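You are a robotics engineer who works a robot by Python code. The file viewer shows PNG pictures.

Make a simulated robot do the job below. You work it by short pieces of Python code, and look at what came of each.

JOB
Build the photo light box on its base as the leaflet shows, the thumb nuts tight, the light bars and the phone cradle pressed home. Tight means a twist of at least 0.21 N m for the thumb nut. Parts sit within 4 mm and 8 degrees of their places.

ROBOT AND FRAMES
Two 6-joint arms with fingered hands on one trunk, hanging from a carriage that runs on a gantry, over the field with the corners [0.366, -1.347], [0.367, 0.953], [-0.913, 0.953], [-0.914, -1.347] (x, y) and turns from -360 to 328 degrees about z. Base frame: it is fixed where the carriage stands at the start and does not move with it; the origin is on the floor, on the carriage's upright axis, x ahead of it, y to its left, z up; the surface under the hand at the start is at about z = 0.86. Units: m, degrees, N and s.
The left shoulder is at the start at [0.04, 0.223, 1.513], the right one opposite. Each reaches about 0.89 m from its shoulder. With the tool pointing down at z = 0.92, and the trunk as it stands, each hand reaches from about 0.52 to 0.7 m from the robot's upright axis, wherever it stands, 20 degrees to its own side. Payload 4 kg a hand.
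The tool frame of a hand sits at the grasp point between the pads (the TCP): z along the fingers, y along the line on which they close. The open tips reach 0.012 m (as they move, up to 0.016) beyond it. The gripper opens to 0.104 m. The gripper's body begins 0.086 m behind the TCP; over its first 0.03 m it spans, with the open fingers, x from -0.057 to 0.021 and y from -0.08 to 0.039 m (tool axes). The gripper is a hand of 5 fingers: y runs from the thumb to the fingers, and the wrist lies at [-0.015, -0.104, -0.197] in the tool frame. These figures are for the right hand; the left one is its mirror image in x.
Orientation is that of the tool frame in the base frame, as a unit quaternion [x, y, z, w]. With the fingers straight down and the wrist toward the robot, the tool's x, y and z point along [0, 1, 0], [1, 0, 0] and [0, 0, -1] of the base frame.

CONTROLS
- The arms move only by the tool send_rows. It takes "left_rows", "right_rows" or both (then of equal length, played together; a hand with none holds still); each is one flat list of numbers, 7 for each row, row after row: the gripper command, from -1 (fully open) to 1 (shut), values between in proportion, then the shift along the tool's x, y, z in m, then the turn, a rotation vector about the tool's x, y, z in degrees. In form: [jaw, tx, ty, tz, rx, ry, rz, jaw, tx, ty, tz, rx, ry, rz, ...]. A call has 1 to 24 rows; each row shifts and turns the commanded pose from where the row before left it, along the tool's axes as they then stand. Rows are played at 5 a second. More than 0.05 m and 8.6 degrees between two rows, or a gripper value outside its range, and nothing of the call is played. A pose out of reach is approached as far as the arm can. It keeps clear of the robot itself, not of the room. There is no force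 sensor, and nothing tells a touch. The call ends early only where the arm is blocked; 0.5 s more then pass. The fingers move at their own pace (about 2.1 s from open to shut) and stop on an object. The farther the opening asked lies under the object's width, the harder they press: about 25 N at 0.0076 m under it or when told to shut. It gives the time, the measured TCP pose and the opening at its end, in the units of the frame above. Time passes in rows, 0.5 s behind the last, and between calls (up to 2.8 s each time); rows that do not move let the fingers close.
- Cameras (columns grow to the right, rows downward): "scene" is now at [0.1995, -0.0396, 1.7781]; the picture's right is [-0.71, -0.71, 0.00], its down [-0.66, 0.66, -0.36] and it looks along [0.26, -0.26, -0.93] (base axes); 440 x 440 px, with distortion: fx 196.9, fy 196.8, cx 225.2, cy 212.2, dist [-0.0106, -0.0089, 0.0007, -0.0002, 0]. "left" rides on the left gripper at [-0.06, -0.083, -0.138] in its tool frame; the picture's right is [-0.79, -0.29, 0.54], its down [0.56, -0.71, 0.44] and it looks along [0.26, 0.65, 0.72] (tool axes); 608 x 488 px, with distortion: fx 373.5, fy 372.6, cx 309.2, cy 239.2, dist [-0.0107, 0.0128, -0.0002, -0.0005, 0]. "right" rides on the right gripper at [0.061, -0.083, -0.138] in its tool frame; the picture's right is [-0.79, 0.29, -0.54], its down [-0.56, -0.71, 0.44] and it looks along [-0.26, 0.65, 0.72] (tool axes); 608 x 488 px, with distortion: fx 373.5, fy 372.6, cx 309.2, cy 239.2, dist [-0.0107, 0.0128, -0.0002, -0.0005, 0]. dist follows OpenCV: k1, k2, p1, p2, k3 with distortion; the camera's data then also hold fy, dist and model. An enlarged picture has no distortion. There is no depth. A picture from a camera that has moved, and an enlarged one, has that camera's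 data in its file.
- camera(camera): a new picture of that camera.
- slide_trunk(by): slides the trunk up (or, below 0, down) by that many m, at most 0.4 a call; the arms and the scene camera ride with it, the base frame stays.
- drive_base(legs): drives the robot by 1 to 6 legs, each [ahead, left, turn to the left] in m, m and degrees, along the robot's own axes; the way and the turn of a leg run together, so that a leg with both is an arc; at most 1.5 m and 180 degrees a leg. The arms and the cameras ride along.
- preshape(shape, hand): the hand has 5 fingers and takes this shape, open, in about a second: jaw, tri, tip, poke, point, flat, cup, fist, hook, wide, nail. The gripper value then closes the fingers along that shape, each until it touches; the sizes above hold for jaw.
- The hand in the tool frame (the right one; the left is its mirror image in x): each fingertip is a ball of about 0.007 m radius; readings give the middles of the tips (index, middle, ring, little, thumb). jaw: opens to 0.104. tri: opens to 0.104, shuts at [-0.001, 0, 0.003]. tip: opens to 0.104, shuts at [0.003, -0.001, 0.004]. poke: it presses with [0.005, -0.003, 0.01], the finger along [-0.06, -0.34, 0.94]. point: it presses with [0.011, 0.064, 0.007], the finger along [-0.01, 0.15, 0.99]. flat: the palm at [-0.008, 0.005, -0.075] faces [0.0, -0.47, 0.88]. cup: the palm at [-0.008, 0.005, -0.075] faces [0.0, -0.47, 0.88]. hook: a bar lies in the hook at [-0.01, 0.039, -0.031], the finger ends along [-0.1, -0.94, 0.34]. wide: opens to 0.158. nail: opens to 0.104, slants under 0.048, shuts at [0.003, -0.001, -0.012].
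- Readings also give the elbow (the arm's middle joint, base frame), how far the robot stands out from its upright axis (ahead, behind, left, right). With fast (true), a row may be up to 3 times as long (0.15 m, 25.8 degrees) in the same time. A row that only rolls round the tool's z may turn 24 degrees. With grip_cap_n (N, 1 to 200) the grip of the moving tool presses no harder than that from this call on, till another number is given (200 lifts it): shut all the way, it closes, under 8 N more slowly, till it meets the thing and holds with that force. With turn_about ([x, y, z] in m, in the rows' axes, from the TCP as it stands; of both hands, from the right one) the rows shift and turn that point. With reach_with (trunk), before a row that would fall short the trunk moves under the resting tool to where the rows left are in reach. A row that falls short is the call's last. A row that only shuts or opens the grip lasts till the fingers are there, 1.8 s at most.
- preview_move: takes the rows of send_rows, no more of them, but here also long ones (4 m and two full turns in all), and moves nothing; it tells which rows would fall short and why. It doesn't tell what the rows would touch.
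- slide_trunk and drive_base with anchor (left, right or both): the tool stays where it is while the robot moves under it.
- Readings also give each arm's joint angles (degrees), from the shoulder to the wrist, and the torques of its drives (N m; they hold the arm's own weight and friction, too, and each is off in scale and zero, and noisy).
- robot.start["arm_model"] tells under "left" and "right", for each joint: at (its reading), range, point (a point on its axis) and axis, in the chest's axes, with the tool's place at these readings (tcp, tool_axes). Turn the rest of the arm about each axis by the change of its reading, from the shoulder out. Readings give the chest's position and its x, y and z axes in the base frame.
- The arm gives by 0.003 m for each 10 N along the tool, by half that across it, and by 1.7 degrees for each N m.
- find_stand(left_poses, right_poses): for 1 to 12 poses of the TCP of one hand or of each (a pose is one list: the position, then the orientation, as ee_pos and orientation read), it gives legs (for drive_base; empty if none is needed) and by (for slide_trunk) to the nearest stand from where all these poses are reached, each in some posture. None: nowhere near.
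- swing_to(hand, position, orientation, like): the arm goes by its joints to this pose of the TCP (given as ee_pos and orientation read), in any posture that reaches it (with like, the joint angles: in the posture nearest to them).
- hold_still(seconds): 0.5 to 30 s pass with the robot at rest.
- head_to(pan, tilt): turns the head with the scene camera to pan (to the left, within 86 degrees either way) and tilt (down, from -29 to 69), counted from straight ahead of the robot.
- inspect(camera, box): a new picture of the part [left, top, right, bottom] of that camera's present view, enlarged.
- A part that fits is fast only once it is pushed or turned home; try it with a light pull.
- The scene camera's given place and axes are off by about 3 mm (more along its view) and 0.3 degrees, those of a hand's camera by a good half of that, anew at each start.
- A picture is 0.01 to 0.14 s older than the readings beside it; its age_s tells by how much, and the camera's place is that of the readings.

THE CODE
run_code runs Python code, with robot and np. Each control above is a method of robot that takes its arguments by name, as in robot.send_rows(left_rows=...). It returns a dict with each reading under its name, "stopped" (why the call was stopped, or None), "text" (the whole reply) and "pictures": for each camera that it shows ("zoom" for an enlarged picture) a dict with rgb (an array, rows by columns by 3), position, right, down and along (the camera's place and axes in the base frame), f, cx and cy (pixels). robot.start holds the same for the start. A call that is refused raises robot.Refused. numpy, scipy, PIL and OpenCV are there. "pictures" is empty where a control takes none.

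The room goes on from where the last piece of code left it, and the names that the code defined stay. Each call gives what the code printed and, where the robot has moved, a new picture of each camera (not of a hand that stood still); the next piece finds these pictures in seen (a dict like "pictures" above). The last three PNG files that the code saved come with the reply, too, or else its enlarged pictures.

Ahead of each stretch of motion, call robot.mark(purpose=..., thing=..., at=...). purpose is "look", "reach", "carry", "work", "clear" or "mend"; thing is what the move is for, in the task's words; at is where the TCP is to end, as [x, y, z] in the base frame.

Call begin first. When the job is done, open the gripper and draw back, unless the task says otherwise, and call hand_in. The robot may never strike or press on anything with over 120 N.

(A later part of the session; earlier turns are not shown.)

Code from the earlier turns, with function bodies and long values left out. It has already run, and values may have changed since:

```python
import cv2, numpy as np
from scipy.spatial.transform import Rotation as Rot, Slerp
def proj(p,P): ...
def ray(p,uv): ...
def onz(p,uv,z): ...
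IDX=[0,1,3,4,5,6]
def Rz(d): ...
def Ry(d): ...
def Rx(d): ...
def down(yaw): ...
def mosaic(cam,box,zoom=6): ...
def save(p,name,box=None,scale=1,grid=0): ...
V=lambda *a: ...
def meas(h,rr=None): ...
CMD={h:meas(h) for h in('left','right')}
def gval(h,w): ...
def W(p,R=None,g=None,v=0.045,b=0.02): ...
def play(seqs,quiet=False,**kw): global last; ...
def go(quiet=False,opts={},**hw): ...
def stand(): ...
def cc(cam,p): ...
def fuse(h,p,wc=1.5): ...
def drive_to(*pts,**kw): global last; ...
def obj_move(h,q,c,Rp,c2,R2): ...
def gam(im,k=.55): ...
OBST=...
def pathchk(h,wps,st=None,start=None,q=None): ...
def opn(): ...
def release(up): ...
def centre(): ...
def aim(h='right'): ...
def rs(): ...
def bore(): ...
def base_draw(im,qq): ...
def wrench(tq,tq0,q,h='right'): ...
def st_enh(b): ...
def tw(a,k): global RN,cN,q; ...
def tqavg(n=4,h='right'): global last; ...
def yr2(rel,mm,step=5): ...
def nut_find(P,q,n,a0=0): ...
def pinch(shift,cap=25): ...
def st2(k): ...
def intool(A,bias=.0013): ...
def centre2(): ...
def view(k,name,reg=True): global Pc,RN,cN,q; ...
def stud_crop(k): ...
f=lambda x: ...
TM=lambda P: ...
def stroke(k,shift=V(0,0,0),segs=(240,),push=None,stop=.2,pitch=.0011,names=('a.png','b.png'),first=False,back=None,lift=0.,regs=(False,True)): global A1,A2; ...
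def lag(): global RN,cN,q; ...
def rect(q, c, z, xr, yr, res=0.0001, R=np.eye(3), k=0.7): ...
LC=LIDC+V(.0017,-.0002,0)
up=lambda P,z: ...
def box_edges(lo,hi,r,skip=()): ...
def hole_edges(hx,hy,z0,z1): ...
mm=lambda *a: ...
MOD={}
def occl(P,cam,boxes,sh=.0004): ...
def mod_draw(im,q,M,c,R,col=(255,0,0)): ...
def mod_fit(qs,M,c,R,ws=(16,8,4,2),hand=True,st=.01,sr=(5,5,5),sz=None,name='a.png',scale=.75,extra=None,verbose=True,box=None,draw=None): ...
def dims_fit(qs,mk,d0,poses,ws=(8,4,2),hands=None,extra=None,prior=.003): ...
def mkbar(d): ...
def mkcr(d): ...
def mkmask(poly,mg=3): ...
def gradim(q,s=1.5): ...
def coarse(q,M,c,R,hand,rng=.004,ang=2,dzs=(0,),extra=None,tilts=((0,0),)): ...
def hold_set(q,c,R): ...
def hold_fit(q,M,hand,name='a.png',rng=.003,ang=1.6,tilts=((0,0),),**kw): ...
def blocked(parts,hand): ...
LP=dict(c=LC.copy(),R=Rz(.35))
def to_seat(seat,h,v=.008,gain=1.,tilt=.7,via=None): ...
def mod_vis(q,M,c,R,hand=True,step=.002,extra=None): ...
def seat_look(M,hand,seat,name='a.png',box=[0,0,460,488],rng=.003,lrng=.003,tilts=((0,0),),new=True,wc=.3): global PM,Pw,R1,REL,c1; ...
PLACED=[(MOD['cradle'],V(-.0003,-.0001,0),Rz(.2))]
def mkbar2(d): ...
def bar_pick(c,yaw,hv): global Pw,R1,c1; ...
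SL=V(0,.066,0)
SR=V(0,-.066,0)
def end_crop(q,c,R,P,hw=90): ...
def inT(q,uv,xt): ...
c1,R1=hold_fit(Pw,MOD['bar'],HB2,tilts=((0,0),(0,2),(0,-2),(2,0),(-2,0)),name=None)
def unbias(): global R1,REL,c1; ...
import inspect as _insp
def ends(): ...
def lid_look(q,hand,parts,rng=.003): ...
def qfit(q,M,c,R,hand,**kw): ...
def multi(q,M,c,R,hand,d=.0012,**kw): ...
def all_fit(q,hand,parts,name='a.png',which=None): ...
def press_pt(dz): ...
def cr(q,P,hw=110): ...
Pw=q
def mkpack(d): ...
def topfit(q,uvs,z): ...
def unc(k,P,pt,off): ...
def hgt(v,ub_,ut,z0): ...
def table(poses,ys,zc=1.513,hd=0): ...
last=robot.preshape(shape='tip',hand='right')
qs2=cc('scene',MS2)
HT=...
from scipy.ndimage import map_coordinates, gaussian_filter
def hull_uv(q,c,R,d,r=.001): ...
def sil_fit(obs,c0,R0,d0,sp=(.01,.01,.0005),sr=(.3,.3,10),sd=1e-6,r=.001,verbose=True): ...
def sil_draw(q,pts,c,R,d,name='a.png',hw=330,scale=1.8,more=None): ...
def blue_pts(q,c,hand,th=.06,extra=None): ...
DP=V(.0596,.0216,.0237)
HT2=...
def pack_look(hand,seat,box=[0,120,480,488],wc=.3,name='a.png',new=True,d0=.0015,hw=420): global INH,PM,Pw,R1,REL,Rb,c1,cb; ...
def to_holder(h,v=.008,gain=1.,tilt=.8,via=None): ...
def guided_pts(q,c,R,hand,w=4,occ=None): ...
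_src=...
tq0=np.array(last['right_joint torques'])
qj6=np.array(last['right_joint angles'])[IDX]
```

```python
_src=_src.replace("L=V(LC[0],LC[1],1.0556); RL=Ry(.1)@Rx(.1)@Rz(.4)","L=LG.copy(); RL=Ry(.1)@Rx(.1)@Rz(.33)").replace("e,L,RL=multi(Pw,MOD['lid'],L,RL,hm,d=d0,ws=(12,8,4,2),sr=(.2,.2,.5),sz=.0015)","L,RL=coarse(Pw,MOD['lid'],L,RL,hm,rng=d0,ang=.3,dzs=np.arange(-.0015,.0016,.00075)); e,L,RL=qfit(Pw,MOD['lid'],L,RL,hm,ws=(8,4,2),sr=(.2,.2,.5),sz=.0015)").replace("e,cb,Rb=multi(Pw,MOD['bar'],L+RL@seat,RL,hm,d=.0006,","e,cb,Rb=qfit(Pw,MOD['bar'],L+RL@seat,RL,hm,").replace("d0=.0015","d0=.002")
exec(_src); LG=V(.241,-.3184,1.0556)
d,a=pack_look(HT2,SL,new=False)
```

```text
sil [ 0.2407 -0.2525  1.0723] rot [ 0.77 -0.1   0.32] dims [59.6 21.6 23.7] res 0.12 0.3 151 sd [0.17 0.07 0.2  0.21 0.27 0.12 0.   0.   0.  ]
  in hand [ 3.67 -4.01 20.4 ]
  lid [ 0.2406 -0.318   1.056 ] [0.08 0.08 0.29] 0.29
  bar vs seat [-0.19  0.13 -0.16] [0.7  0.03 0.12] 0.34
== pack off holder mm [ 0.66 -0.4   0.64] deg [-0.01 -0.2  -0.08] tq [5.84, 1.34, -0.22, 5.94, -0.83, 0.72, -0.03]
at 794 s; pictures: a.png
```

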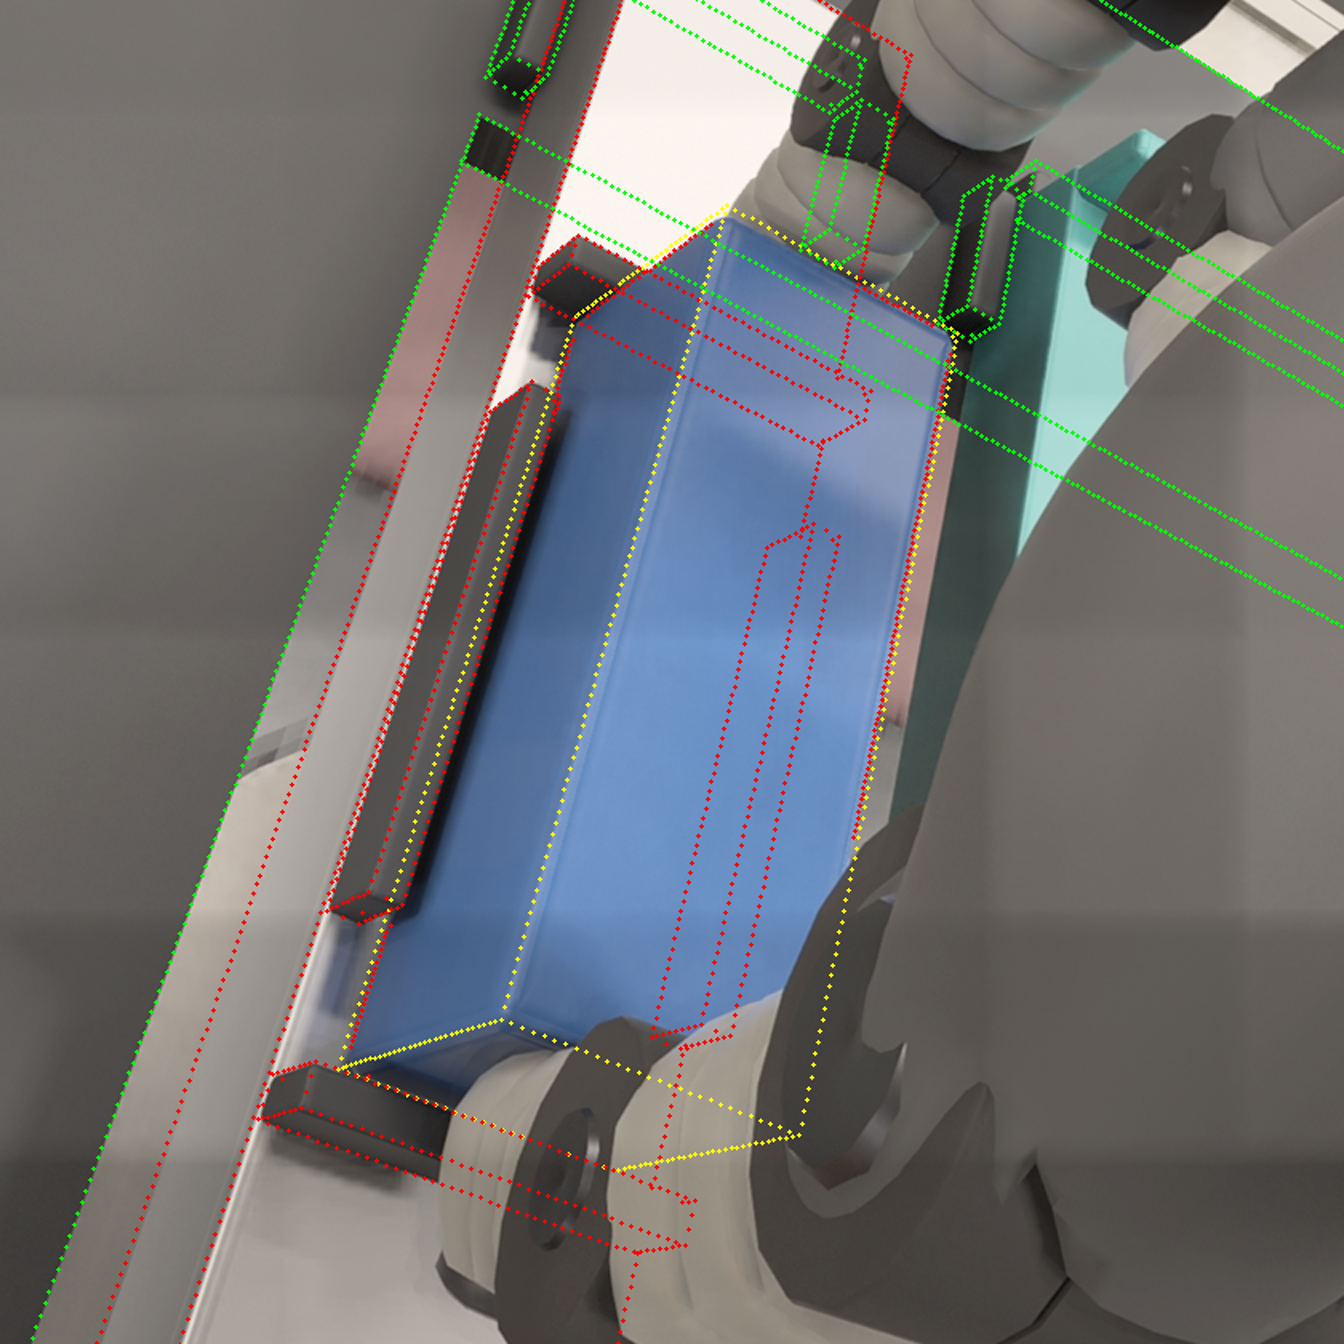

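```python
print('rack corner',onz(qs2,V(320,165)/3,.901))
rs(); p0=CMD['right'][0]+V(0,0,.001); R0=CMD['right'][1]; g74=gval('right',.075)
robot.mark(purpose='clear',thing='blue pack',at=list(p0+V(0,0,.04)))
play({'right':[(p0,R0,1.),(p0,R0,g74)]},quiet=True)
w=[W(p0+V(0,0,.022),R0,g74,v=.02,b=.008),W(p0+V(0,-.01,.038),R0,g74,v=.025)]
print(pathchk('right',w)); go(right=w)
q=fuse('right',mosaic('right',[0,120,480,488],3)); save(q['rgb'],'a.png',scale=.8); QP1=q
PLACED.append((MOD['pack'],SL+V(0,0,.0158),np.eye(3)))
```

```text
rack corner [ 0.3182 -0.733   0.901 ]
(4, ((0.074, 'thumb', 'nNL'), array([ 0.245, -0.257,  1.099])), 1.51)
["right joints allow a turn about the tool's z of: [90.0, -100.0]"]
right t 796.7 p [ 0.2456 -0.267   1.1301] err mm [ 1.1 -0.2 -0. ] deg [ 0.  -0.1  0. ] open 0.077 q [3.1, 7.0, 0.0, 121.2, 0.8, -88.4, 9.0] tq [7.38, 2.01, -0.07, 6.53, -0.71, 0.97, 0.08]
at 797 s; pictures: scene, right, a.png
```

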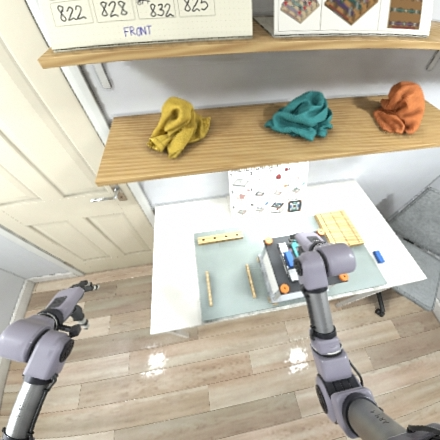

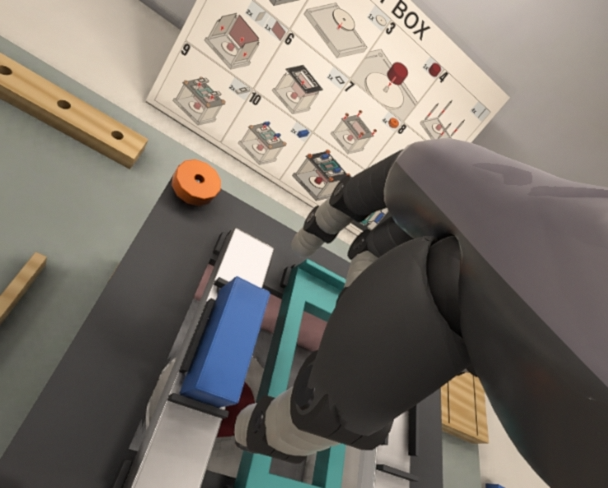

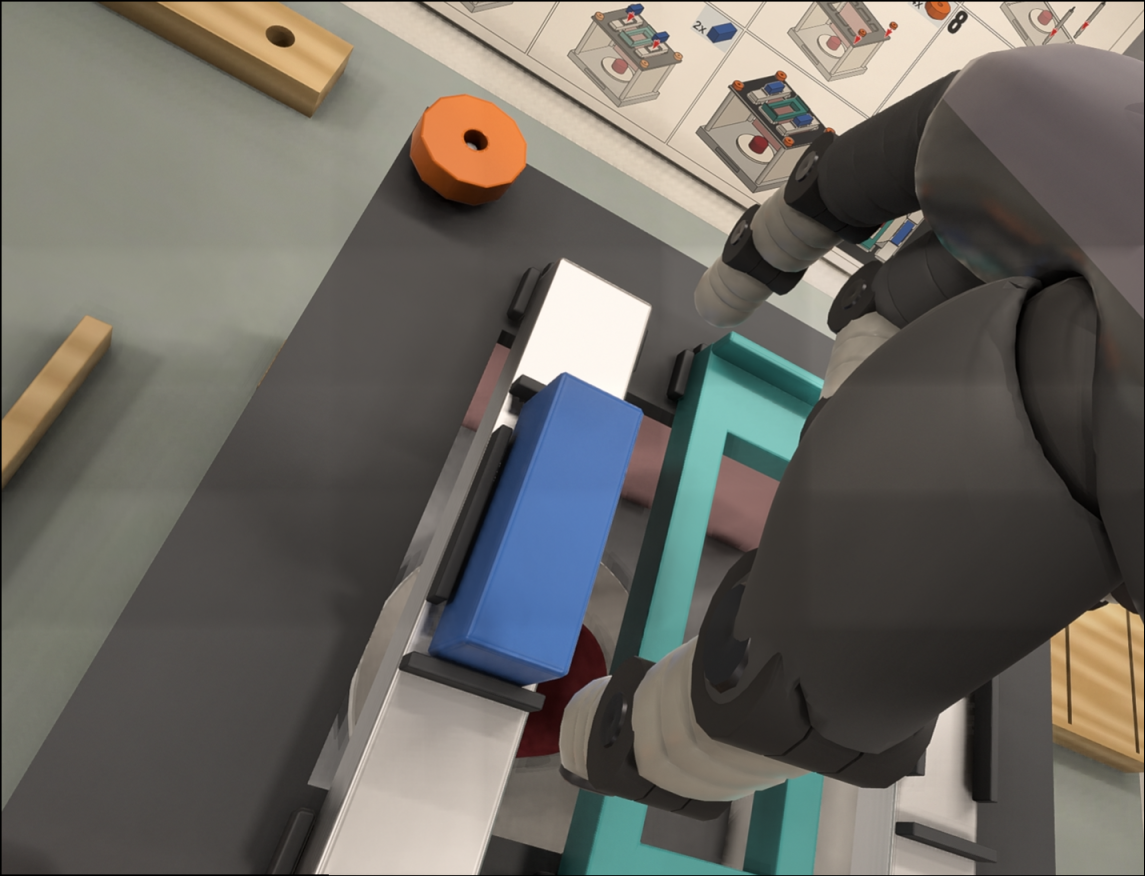

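```python
OBST['box']=(V(.131,-.449,.87),V(.352,-.189,1.08)); OBST['packL']=(V(.21,-.265,1.07),V(.275,-.24,1.096))
OBST['mat']=(V(.11,-.747,.8),V(.56,.1,.8728)); OBST['table']=(V(.11,-1.0,.8),V(.8,.25,.86))
Rpin=Ry(-1.3)@down(-7.5)   # pinch line along +x
PCg=V(.004,-.002,.0033)
def poseA(c,yaw,th=-45):
    R=Rz(yaw)@Rx(th)@Rpin; return V(c[0],c[1],.86)+Rz(yaw)@V(0,.0052,.011)-R@PCg,R
print(Rpin@V(.0086,.069,.0018))
pA,RA=poseA((.2445,-.783),-4.7)
RP2=Rz(.4)@Rx(45)@Rpin; SRw=V(LC[0],LC[1],1.0556)+Rz(.4)@SR+V(0,0,.0158)
pP2=SRw+V(0,0,.0172)-RP2@PCg
for sy in(-.27,-.29,-.31):
  for sx in(-.22,):
    st=V(sx,sy,0,1.512); s0=(CMD['right'][0]+V(sx+.22,sy-stand()[1],0),CMD['right'][1]); Q=np.array(last['right_joint angles'])[IDX]
    w1=[W(pA+V(0,0,.09),RA,g74,v=.04,b=.04),W(pA,RA,g74,v=.03)]
    w2=[W(pA+V(0,0,.05),RA,1.,v=.025,b=.03),W(V(.243,-.62,1.09),Rx(5)@Rpin,1.,v=.04,b=.06),W(V(.243,-.50,1.125),Rx(38)@Rpin,1.,v=.04,b=.04),W(pP2+V(0,0,.025),RP2,1.,v=.03,b=.01),W(pP2,RP2,1.,v=.01)]
    print(sx,sy,pathchk('right',w1,st,s0,Q),pathchk('right',w2,st,(pA,RA)))
```

```text
[ 0.0696 -0.0005 -0.0002]
-0.22 -0.27 (12, ((0.017, 'thumb', 'mat'), array([ 0.246, -0.779,  0.876])), 0.84) (22, ((0.026, 'palm', 'box'), array([ 0.245, -0.39 ,  1.088])), 0.89)
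-0.22 -0.29 (12, ((0.017, 'thumb', 'mat'), array([ 0.246, -0.779,  0.876])), 0.9) (22, ((0.026, 'palm', 'box'), array([ 0.245, -0.39 ,  1.088])), 0.92)
-0.22 -0.31 (12, ((0.017, 'thumb', 'mat'), array([ 0.246, -0.779,  0.876])), 0.96) (22, ((0.026, 'palm', 'box'), array([ 0.245, -0.39 ,  1.088])), 0.6)
at 797 s; pictures: none, as the robot has not moved
```

```python
robot.mark(purpose='reach',thing='blue pack',at=list(pA))
drive_to((-.22,-.29))
w=[W(pA+V(0,0,.085),RA,g74,v=.04,b=.04),W(pA+V(0,0,.028),RA,g74,v=.025)]
print(pathchk('right',w)); go(right=w)
q=fuse('right',mosaic('right',[60,120,480,488],4)); save(q['rgb'],'a.png',scale=.7)
```

```text
stand [-0.2206 -0.2889  0.063   1.5121]
left [0.1939 0.1132 1.1007]
right [ 0.2437 -0.6004  1.1297]
(11, ((0.045, 'thumb', 'mat'), array([ 0.246, -0.779,  0.904])), 1.04)
["right joints allow a turn about the tool's z of: [50.0, -120.0]"]
right t 802.1 p [ 0.246  -0.7778  0.906 ] err mm [-0.3  0.8  1.7] deg [-0.   0.1 -0.1] open 0.077 q [3.9, 11.2, 0.0, 53.7, -68.4, -35.8, 49.9] tq [6.08, 3.86, -0.51, 6.59, -0.51, -0.28, 0.04]
at 802 s; pictures: scene, right, left, a.png
```

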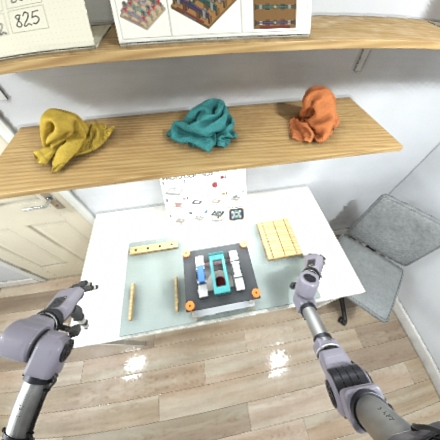

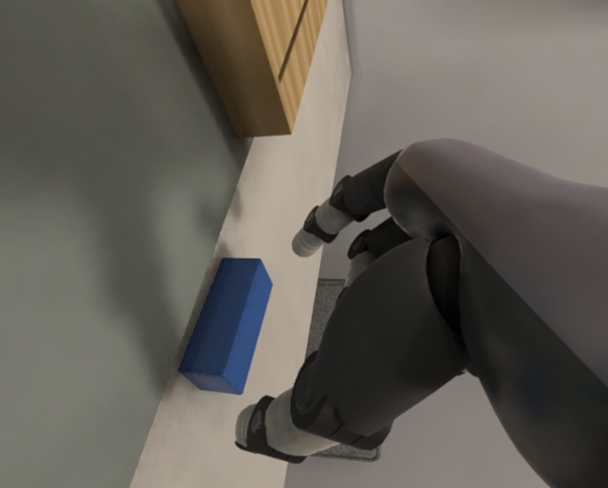

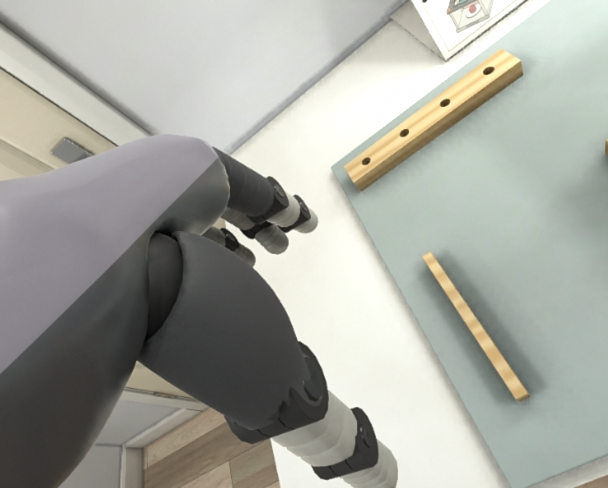

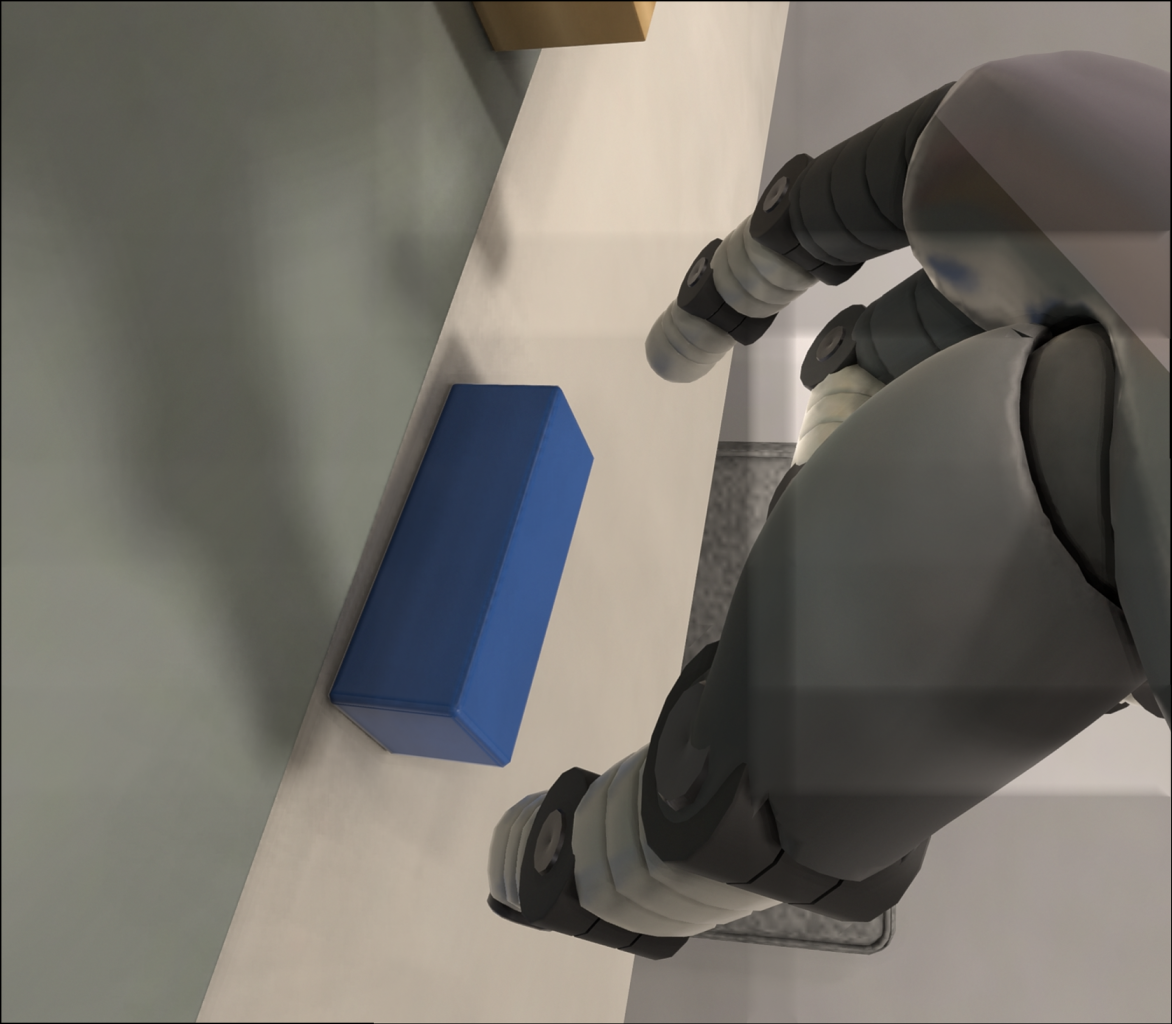

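```python
pts=blue_pts(q,V(.2445,-.783,.872),HT)
cA,RAk,dd=sil_fit([(q,pts)],V(.2445,-.783,.860),Rz(-4.7),[.0596,.0227,.0227],sp=(.01,.01,.002),sd=V(1e-6,.003,.003).max() if False else .003)
print('scaled to 59.6:',dd/dd[0]*59.6)
sil_draw(q,pts,cA,RAk,dd)
cA,RAk,dd=sil_fit([(q,pts)],V(.2445,-.783,.860),Rz(-4.7),DP[[0,2,1]],sp=(.01,.01,.003),sr=(.5,.5,10))
sil_fit([(q,pts)],V(.2445,-.783,.860),Rz(-4.7),DP,sp=(.01,.01,.003),sr=(.5,.5,10))
```

```text
sil [ 0.2449 -0.7827  0.8601] rot [ 0.07 -0.06 -4.84] dims [59.76 23.79 21.56] res 0.08 0.25 349 sd [0.58 1.45 0.86 0.12 0.08 0.14 0.55 0.24 0.2 ]
scaled to 59.6: [59.6    23.7281 21.5034]
sil [ 0.2448 -0.7823  0.8602] rot [ 0.31 -0.08 -4.77] dims [59.6 23.7 21.6] res 0.09 0.3 349 sd [0.03 0.09 0.04 0.11 0.07 0.13 0.   0.   0.  ]
sil [ 0.2453 -0.7865  0.8568] rot [ 0.41 -0.2  -4.56] dims [59.6 21.6 23.7] res 0.1 8.28 349 sd [0.04 0.21 0.1  0.24 0.11 0.21 0.   0.   0.  ]
at 802 s; pictures: a.png
```

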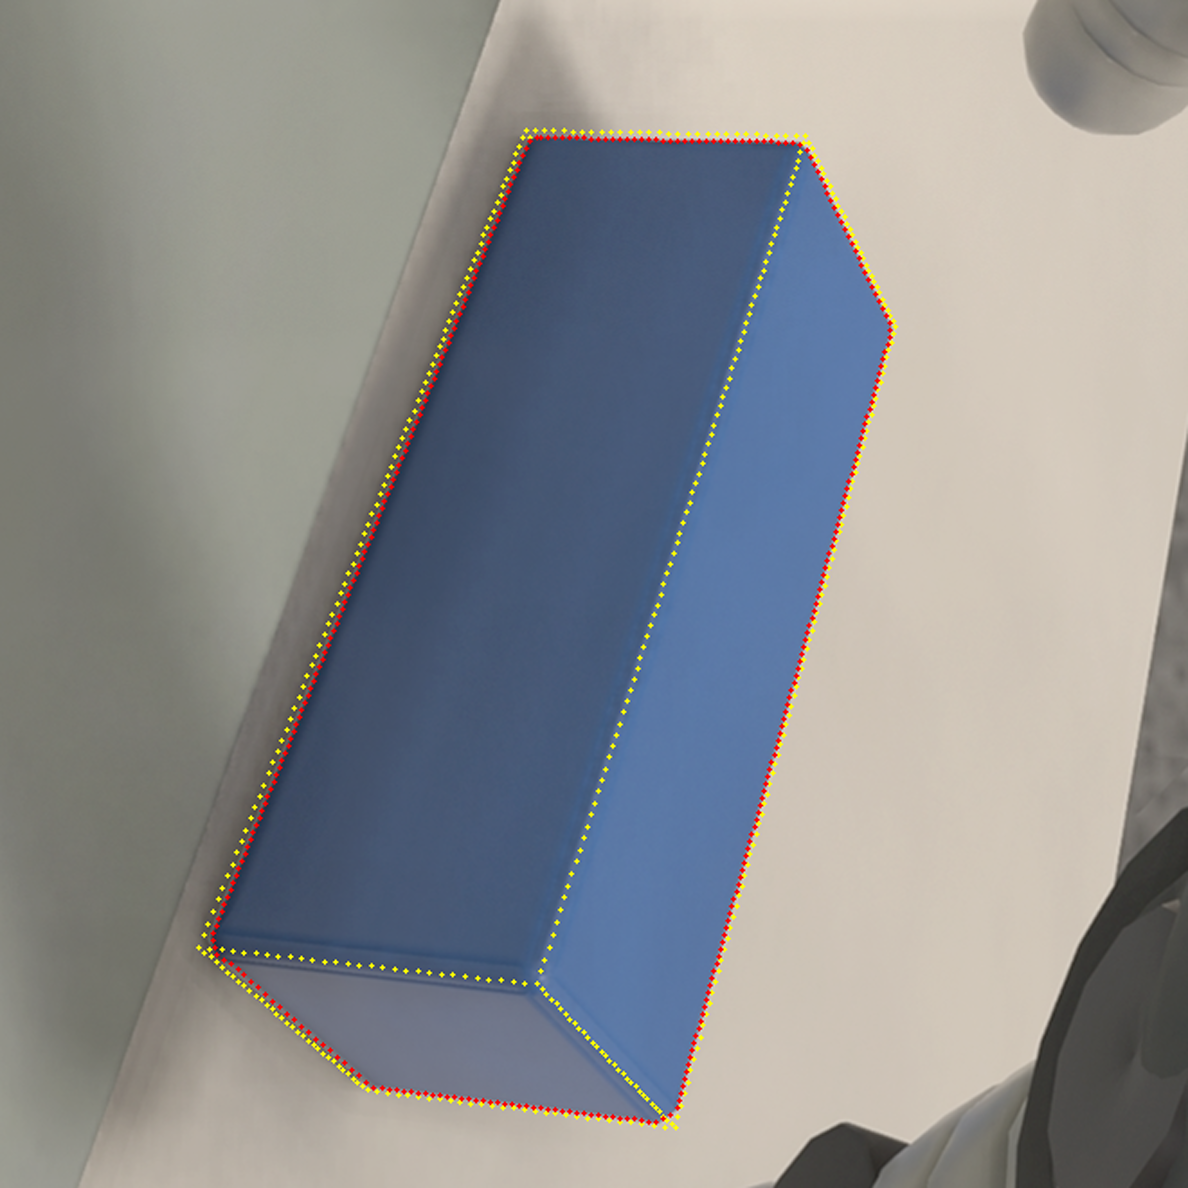

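```python
tp,tR=meas('right')
s=cc('scene',robot.camera(camera='scene')['pictures']['scene']); u=proj(s,tp+tR@V(-.03,0,-.05)); print(u)
z=cc('scene',robot.inspect(camera='scene',box=[int(u[0])-20,int(u[1])-20,int(u[0])+20,int(u[1])+20])['pictures']['zoom'])
im=cv2.resize(gam(z['rgb'],.7),None,fx=2.5,fy=2.5,interpolation=cv2.INTER_CUBIC)
for T in last['right_fingertips']:
    v=proj(z,tp+tR@V(*T))*2.5; cv2.circle(im,(int(v[0]),int(v[1])),5,(255,0,0),-1)
for P in ((-.045,.018,-.04),(-.045,.017,-.08),(-.045,-.008,-.039)):
    v=proj(z,tp+tR@V(*P))*2.5; cv2.circle(im,(int(v[0]),int(v[1])),5,(0,255,0),-1)
save(im,'a.png'); print(last['right_fingertips']); print(tR.T@(tp-z['position'])/np.linalg.norm(tp-z['position']))
```

```text
[320.0167 262.7071]
[[0.0091, 0.0429, 0.0032], [-0.0099, -0.0035, -0.0474], [-0.0262, -0.007, -0.0565], [-0.0421, -0.0084, -0.0622], [0.0007, -0.046, 0.0028]]
[0.3248 0.2073 0.9228]
at 802 s; pictures: a.png
```

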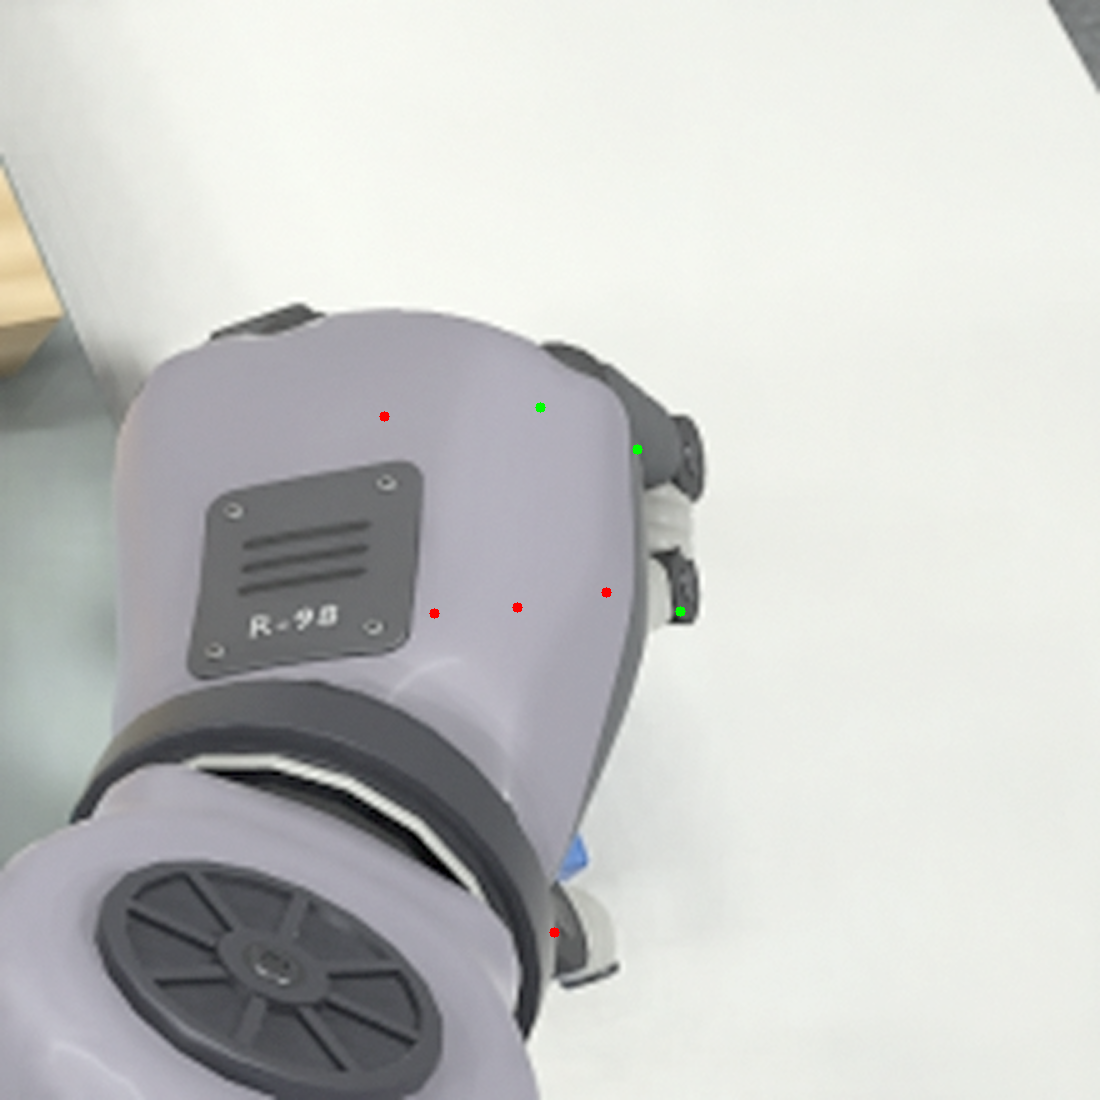

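```python
o=tR.T@(z['position']-tp)
for nm,px in(('PIP',(690,455)),('DIP',(686,590))):
    d_=tR.T@ray(z,V(*px)/2.5)
    for xx in(-.056,-.054,-.052,-.050,-.048):
        P=o+d_*(xx-o[0])/d_[0]; C=P+V(.008,0,0)
        hs=[round(1000*((Rx(th)@Rpin@(P-PCg))[2]+.011-.009*np.cos(np.radians(th))),1) for th in(30,35,40,45)]
        print(nm,(P*1000).round(1),'to tip',round(1000*np.linalg.norm(C-V(-.0421,-.0084,-.0622)),1),'clear at 30,35,40,45',hs)
for th in(30,35,40,45): print(th,'palm corner',[round(1000*((Rx(th)@Rpin@(V(-.058,y_,z_)-PCg))[2]+.011),1) for y_,z_ in((.02,-.075),(0,-.085))])
```

```text
PIP [-56.   12.8 -50.8] to tip 24.8 clear at 30,35,40,45 [np.float64(19.5), np.float64(12.8), np.float64(6.2), np.float64(-0.5)]
PIP [-54.   14.4 -44.3] to tip 29.3 clear at 30,35,40,45 [np.float64(14.8), np.float64(8.6), np.float64(2.4), np.float64(-3.7)]
PIP [-52.   16.  -37.9] to tip 34.5 clear at 30,35,40,45 [np.float64(10.1), np.float64(4.3), np.float64(-1.4), np.float64(-7.0)]
PIP [-50.   17.7 -31.4] to tip 40.3 clear at 30,35,40,45 [np.float64(5.5), np.float64(0.1), np.float64(-5.2), np.float64(-10.3)]
PIP [-48.   19.3 -25. ] to tip 46.5 clear at 30,35,40,45 [np.float64(0.8), np.float64(-4.1), np.float64(-8.9), np.float64(-13.6)]
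DIP [-56.  -11.7 -68.9] to tip 9.5 clear at 30,35,40,45 [np.float64(36.2), np.float64(29.0), np.float64(21.6), np.float64(14.2)]
DIP [-54.  -10.3 -62.5] to tip 4.3 clear at 30,35,40,45 [np.float64(31.7), np.float64(24.9), np.float64(18.0), np.float64(11.0)]
DIP [-52.   -8.8 -56.2] to tip 6.3 clear at 30,35,40,45 [np.float64(27.1), np.float64(20.8), np.float64(14.3), np.float64(7.8)]
DIP [-50.   -7.4 -49.9] to tip 12.4 clear at 30,35,40,45 [np.float64(22.6), np.float64(16.6), np.float64(10.7), np.float64(4.7)]
DIP [-48.   -5.9 -43.6] to tip 18.9 clear at 30,35,40,45 [np.float64(18.0), np.float64(12.5), np.float64(7.0), np.float64(1.5)]
30 palm corner [np.float64(46.9), np.float64(56.5)]
35 palm corner [np.float64(38.5), np.float64(47.8)]
40 palm corner [np.float64(29.8), np.float64(38.8)]
45 palm corner [np.float64(21.1), np.float64(29.7)]
at 802 s; pictures: none, as the robot has not moved
```

```python
def poseA2(c,yaw,th):
    R=Rz(yaw)@Rx(th)@Rpin; return V(c[0],c[1],.86)+Rz(yaw)@V(0,-.0052,.0122)-R@PCg,R
pA2,RA2=poseA2(cA,-4.8,36); RP2=Rz(.4)@Rx(-54)@Rpin; pP2=SRw+V(0,.0012,.0172)-RP2@PCg
xs=np.arange(-.34,-.14,.04)
print('pick'); table([(pA2+V(0,0,.05),RA2),(pA2,RA2)],np.arange(-.65,-.28,.04))
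print('place'); table([(pP2+V(0,0,.03),RP2),(pP2,RP2)],np.arange(-.12,.2,.04))
print('hover vertical'); table([(pA2+V(0,0,.05),Rpin)],np.arange(-.65,-.28,.04))
```

```text
pick
   x:   -0.34 -0.30 -0.26 -0.22 -0.18
y -0.65  0.85  1.20  1.27  1.24  1.22
y -0.61  0.79  1.15  1.33  1.43  1.47
y -0.57  0.68  1.07  1.26  1.35  1.38
y -0.53  0.47  0.96  1.16  1.25  1.28
y -0.49     .  0.81  1.06  1.16  1.18
y -0.45     .  0.54  0.92  1.05  1.09
y -0.41     .     .  0.71  0.93  1.00
y -0.37     .     .     .  0.74  0.91
y -0.33     .     .     .     .  0.69
y -0.29     .     .     .     .     .
place
   x:   -0.34 -0.30 -0.26 -0.22 -0.18
y -0.12  0.31  0.15     .     .     .
y -0.08  0.61  0.49  0.34  0.19  0.01
y -0.04  0.94  0.85  0.75  0.64  0.52
y  0.00  1.27  1.23  1.18  1.12  1.07
y  0.04  1.53  1.61  1.62  1.63  1.64
y  0.08  1.50  1.60  1.66  1.69  1.70
y  0.12  1.46  1.57  1.65  1.71  1.73
y  0.16  1.39  1.53  1.63  1.70  1.73
hover vertical
   x:   -0.34 -0.30 -0.26 -0.22 -0.18
y -0.65  0.55  0.44  0.33  0.20  0.07
y -0.61  0.81  0.73  0.65  0.55  0.46
y -0.57  1.09  1.04  0.99  0.93  0.87
y -0.53  1.38  1.36  1.34  1.32  1.30
y -0.49  1.67  1.69  1.70  1.72  1.74
y -0.45  1.75  1.88  1.95  2.00  2.02
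y -0.41  1.63  1.82  1.91  1.95  1.96
y -0.37  1.40  1.67  1.78  1.83  1.84
y -0.33  1.12  1.46  1.61  1.66  1.66
y -0.29  0.72  1.21  1.41  1.47  1.46
at 802 s; pictures: none, as the robot has not moved
```

```python
st=V(-.22,-.43,0,1.512)
w1=[W(pA2+V(0,0,.045),Rz(-4.8)@Rx(10)@Rpin,g74,v=.04,b=.03),W(pA2+V(0,0,.026),RA2,g74,v=.035)]
print(pathchk('right',w1,st))
w2=[W(pA2+V(0,0,.05),RA2,1.,v=.025,b=.03),W(V(pP2[0],-.835,1.125),RP2,1.,v=.04)]
print(pathchk('right',w2,st,(pA2,RA2)))
robot.mark(purpose='reach',thing='blue pack',at=list(pA2))
drive_to((-.22,-.43),anchor='right')
print(pathchk('right',w1)); go(right=w1)
q=fuse('right',mosaic('right',[60,120,480,488],4)); save(q['rgb'],'a.png',scale=.7)
```

```text
(16, ((0.046, 'thumb', 'mat'), array([ 0.246, -0.779,  0.905])), 1.15)
(18, ((0.045, 'thumb', 'table'), array([ 0.245, -0.793,  0.882])), 1.06)
stand [-0.2195 -0.4299  0.063   1.5126]
left [ 0.1944 -0.0279  1.1006]
right [ 0.2468 -0.7785  0.905 ]
(16, ((0.047, 'thumb', 'mat'), array([ 0.247, -0.779,  0.905])), 1.14)
["right joints allow a turn about the tool's z of: [130.0, -40.0]"]
right t 809.0 p [ 0.2452 -0.7933  0.8989] err mm [-0.1 -0.3  0.5] deg [-0.  -0.2 -0. ] open 0.077 q [1.1, 25.4, 0.0, 71.8, 67.3, -41.2, -6.4] tq [6.24, 6.72, -0.31, 6.12, -0.18, 0.75, -0.04]
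at 809 s; pictures: scene, right, left, a.png
```

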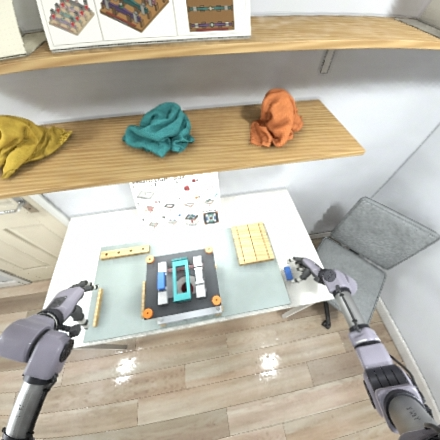

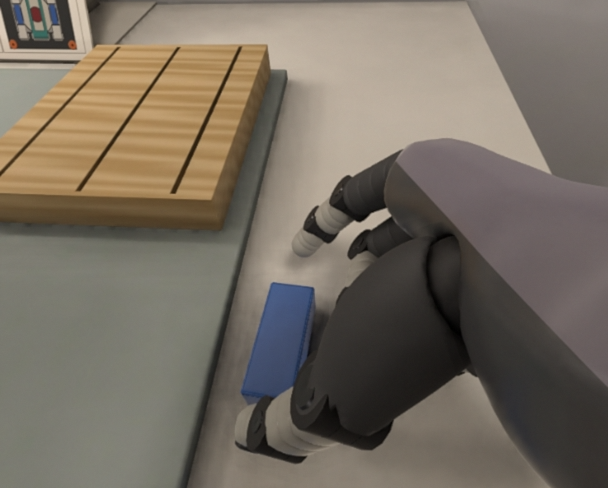

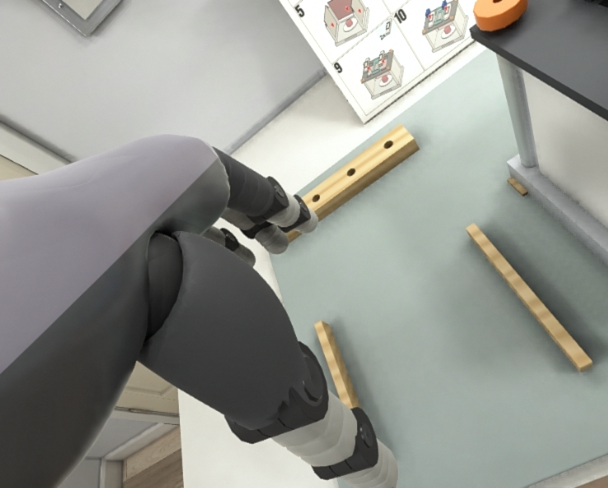

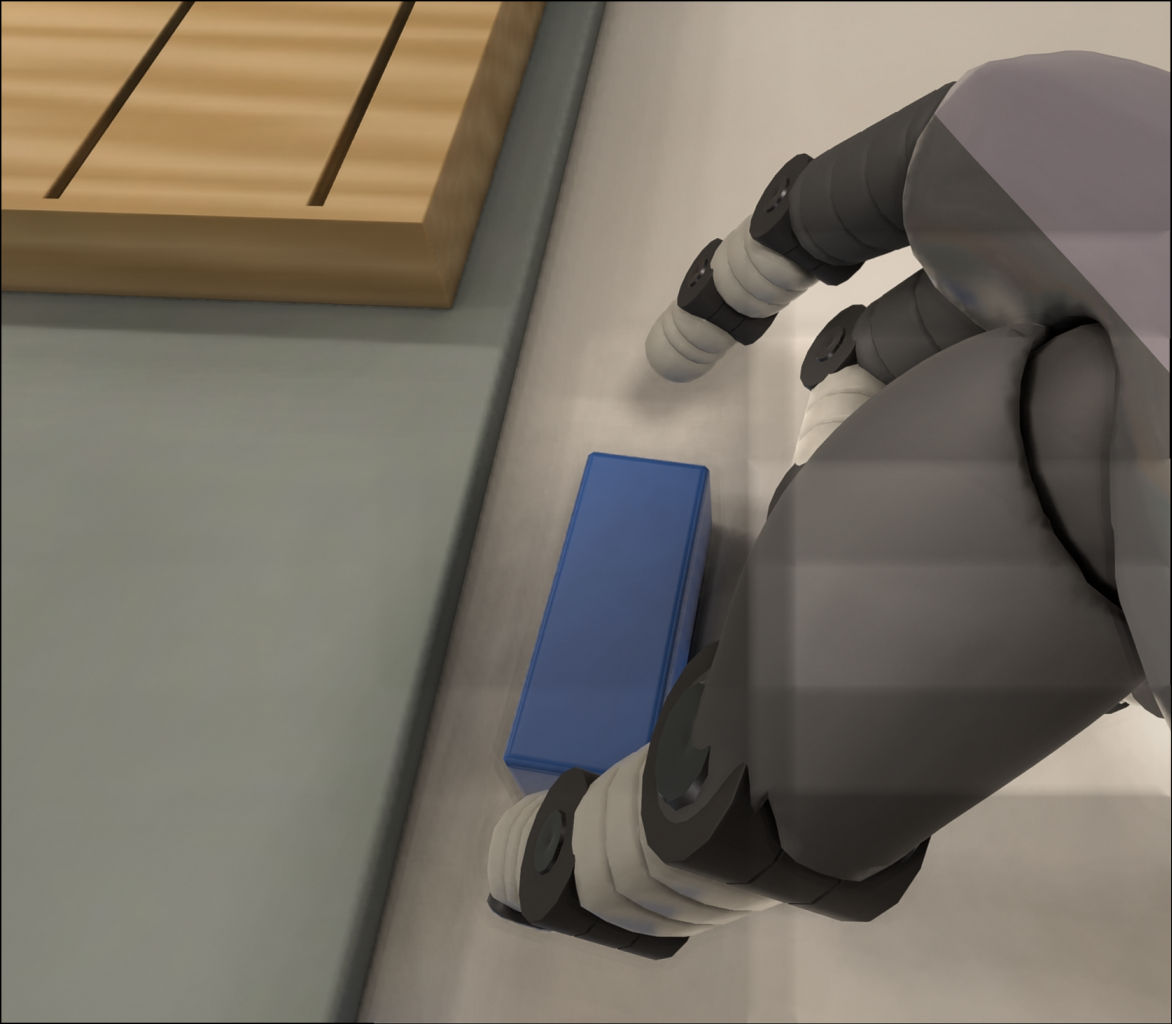

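```python
pts=blue_pts(q,V(.2445,-.783,.872),HT)
cA2,RAk2,dd=sil_fit([(q,pts)],V(.2448,-.7823,.860),Rz(-4.8),DP[[0,2,1]],sp=(.003,.003,.001),sr=(.3,.3,3))
tp,tR=meas('right')
s=cc('scene',robot.camera(camera='scene')['pictures']['scene']); u=proj(s,tp+tR@V(-.02,0,-.03))
z=cc('scene',robot.inspect(camera='scene',box=[int(u[0])-20,int(u[1])-20,int(u[0])+20,int(u[1])+20])['pictures']['zoom'])
im=cv2.resize(gam(z['rgb'],.7),None,fx=2.5,fy=2.5,interpolation=cv2.INTER_CUBIC)
for T in last['right_fingertips']:
    v=proj(z,tp+tR@V(*T))*2.5; cv2.circle(im,(int(v[0]),int(v[1])),5,(255,0,0),-1)
for P in ((-.044,.016,-.04),(-.043,-.006,-.042)):
    v=proj(z,tp+tR@V(*P))*2.5; cv2.circle(im,(int(v[0]),int(v[1])),5,(0,255,0),-1)
save(im,'a.png'); print(tR.T@(tp-z['position'])/np.linalg.norm(tp-z['position']))
```

```text
sil [ 0.2451 -0.7832  0.8601] rot [-0.24  0.05 -5.04] dims [59.6 23.7 21.6] res 0.13 0.57 220 sd [0.18 0.04 0.28 0.12 0.15 0.06 0.   0.   0.  ]
[-0.7618  0.357   0.5405]
at 809 s; pictures: a.png
```

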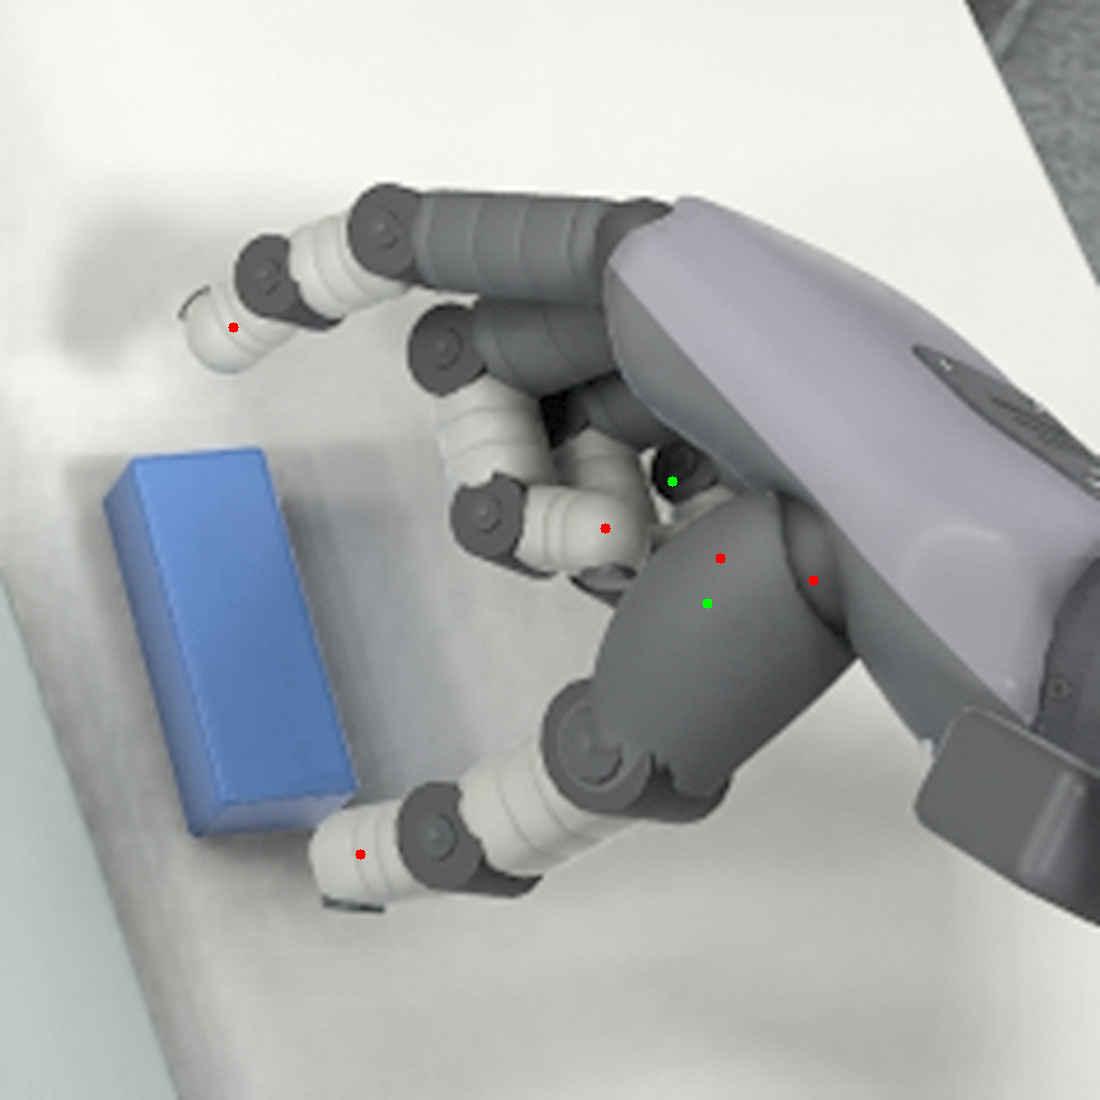

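```python
tgt,RA2=poseA2(cA2,-4.9,36)
pA2=CMD['right'][0]+(tgt-q['tp'])
tq0=np.array(last['right_joint torques']); qj6=np.array(last['right_joint angles'])[IDX]
robot.mark(purpose='reach',thing='blue pack',at=list(pA2))
go(right=[W(pA2+V(0,0,.012),RA2,g74,v=.012,b=.005),W(pA2,RA2,g74,v=.008)])
print(wrench(np.array(last['right_joint torques']),tq0,qj6))
play({'right':[(pA2,RA2,1.)]},grip_cap_n=12); print(last['right_fingertips'])
q=fuse('right',mosaic('right',[100,150,460,488],4))
pts=blue_pts(q,V(.2445,-.783,.875),HT2)
cA3,RAk3,dd=sil_fit([(q,pts)],cA2+V(-.002,0,0),Rz(-4.9),DP[[0,2,1]],sp=(.003,.003,.001),sr=(1,1,3))
sil_draw(q,pts,cA3,RAk3,dd,hw=420,scale=1.4)
```

```text
["right joints allow a turn about the tool's z of: [110.0, -20.0]"]
right t 810.3 p [ 0.245  -0.7943  0.8721] err mm [-0.6 -0.1  0.2] deg [-0.  -0.2  0.1] open 0.077 q [4.6, 24.1, 0.0, 63.1, 71.7, -40.1, -14.7] tq [6.38, 5.76, -0.58, 5.84, -0.13, 0.62, -0.06]
(array([ 0.75,  1.07, -1.54,  0.03]), array([0.82, 0.49, 1.15, 0.06]))
["right joints allow a turn about the tool's z of: [110.0, -20.0]"]
right t 812.0 p [ 0.2449 -0.7941  0.8719] err mm [-0.7  0.1 -0. ] deg [-0.  -0.2  0.1] open 0.0555 q [4.6, 24.0, 0.0, 63.1, 71.7, -40.1, -14.6] tq [6.6, 6.06, -0.4, 5.65, -0.14, 0.59, -0.05]
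[[0.0085, 0.0311, 0.0042], [-0.0099, -0.0041, -0.0524], [-0.026, -0.0068, -0.0603], [-0.0419, -0.009, -0.0651], [-0.0008, -0.0374, 0.003]]
sil [ 0.2429 -0.7836  0.8604] rot [-0.34  0.12 -4.91] dims [59.6 23.7 21.6] res 0.14 0.42 271 sd [0.11 0.02 0.15 0.13 0.19 0.06 0.   0.   0.  ]
at 812 s; pictures: scene, right, a.png
```

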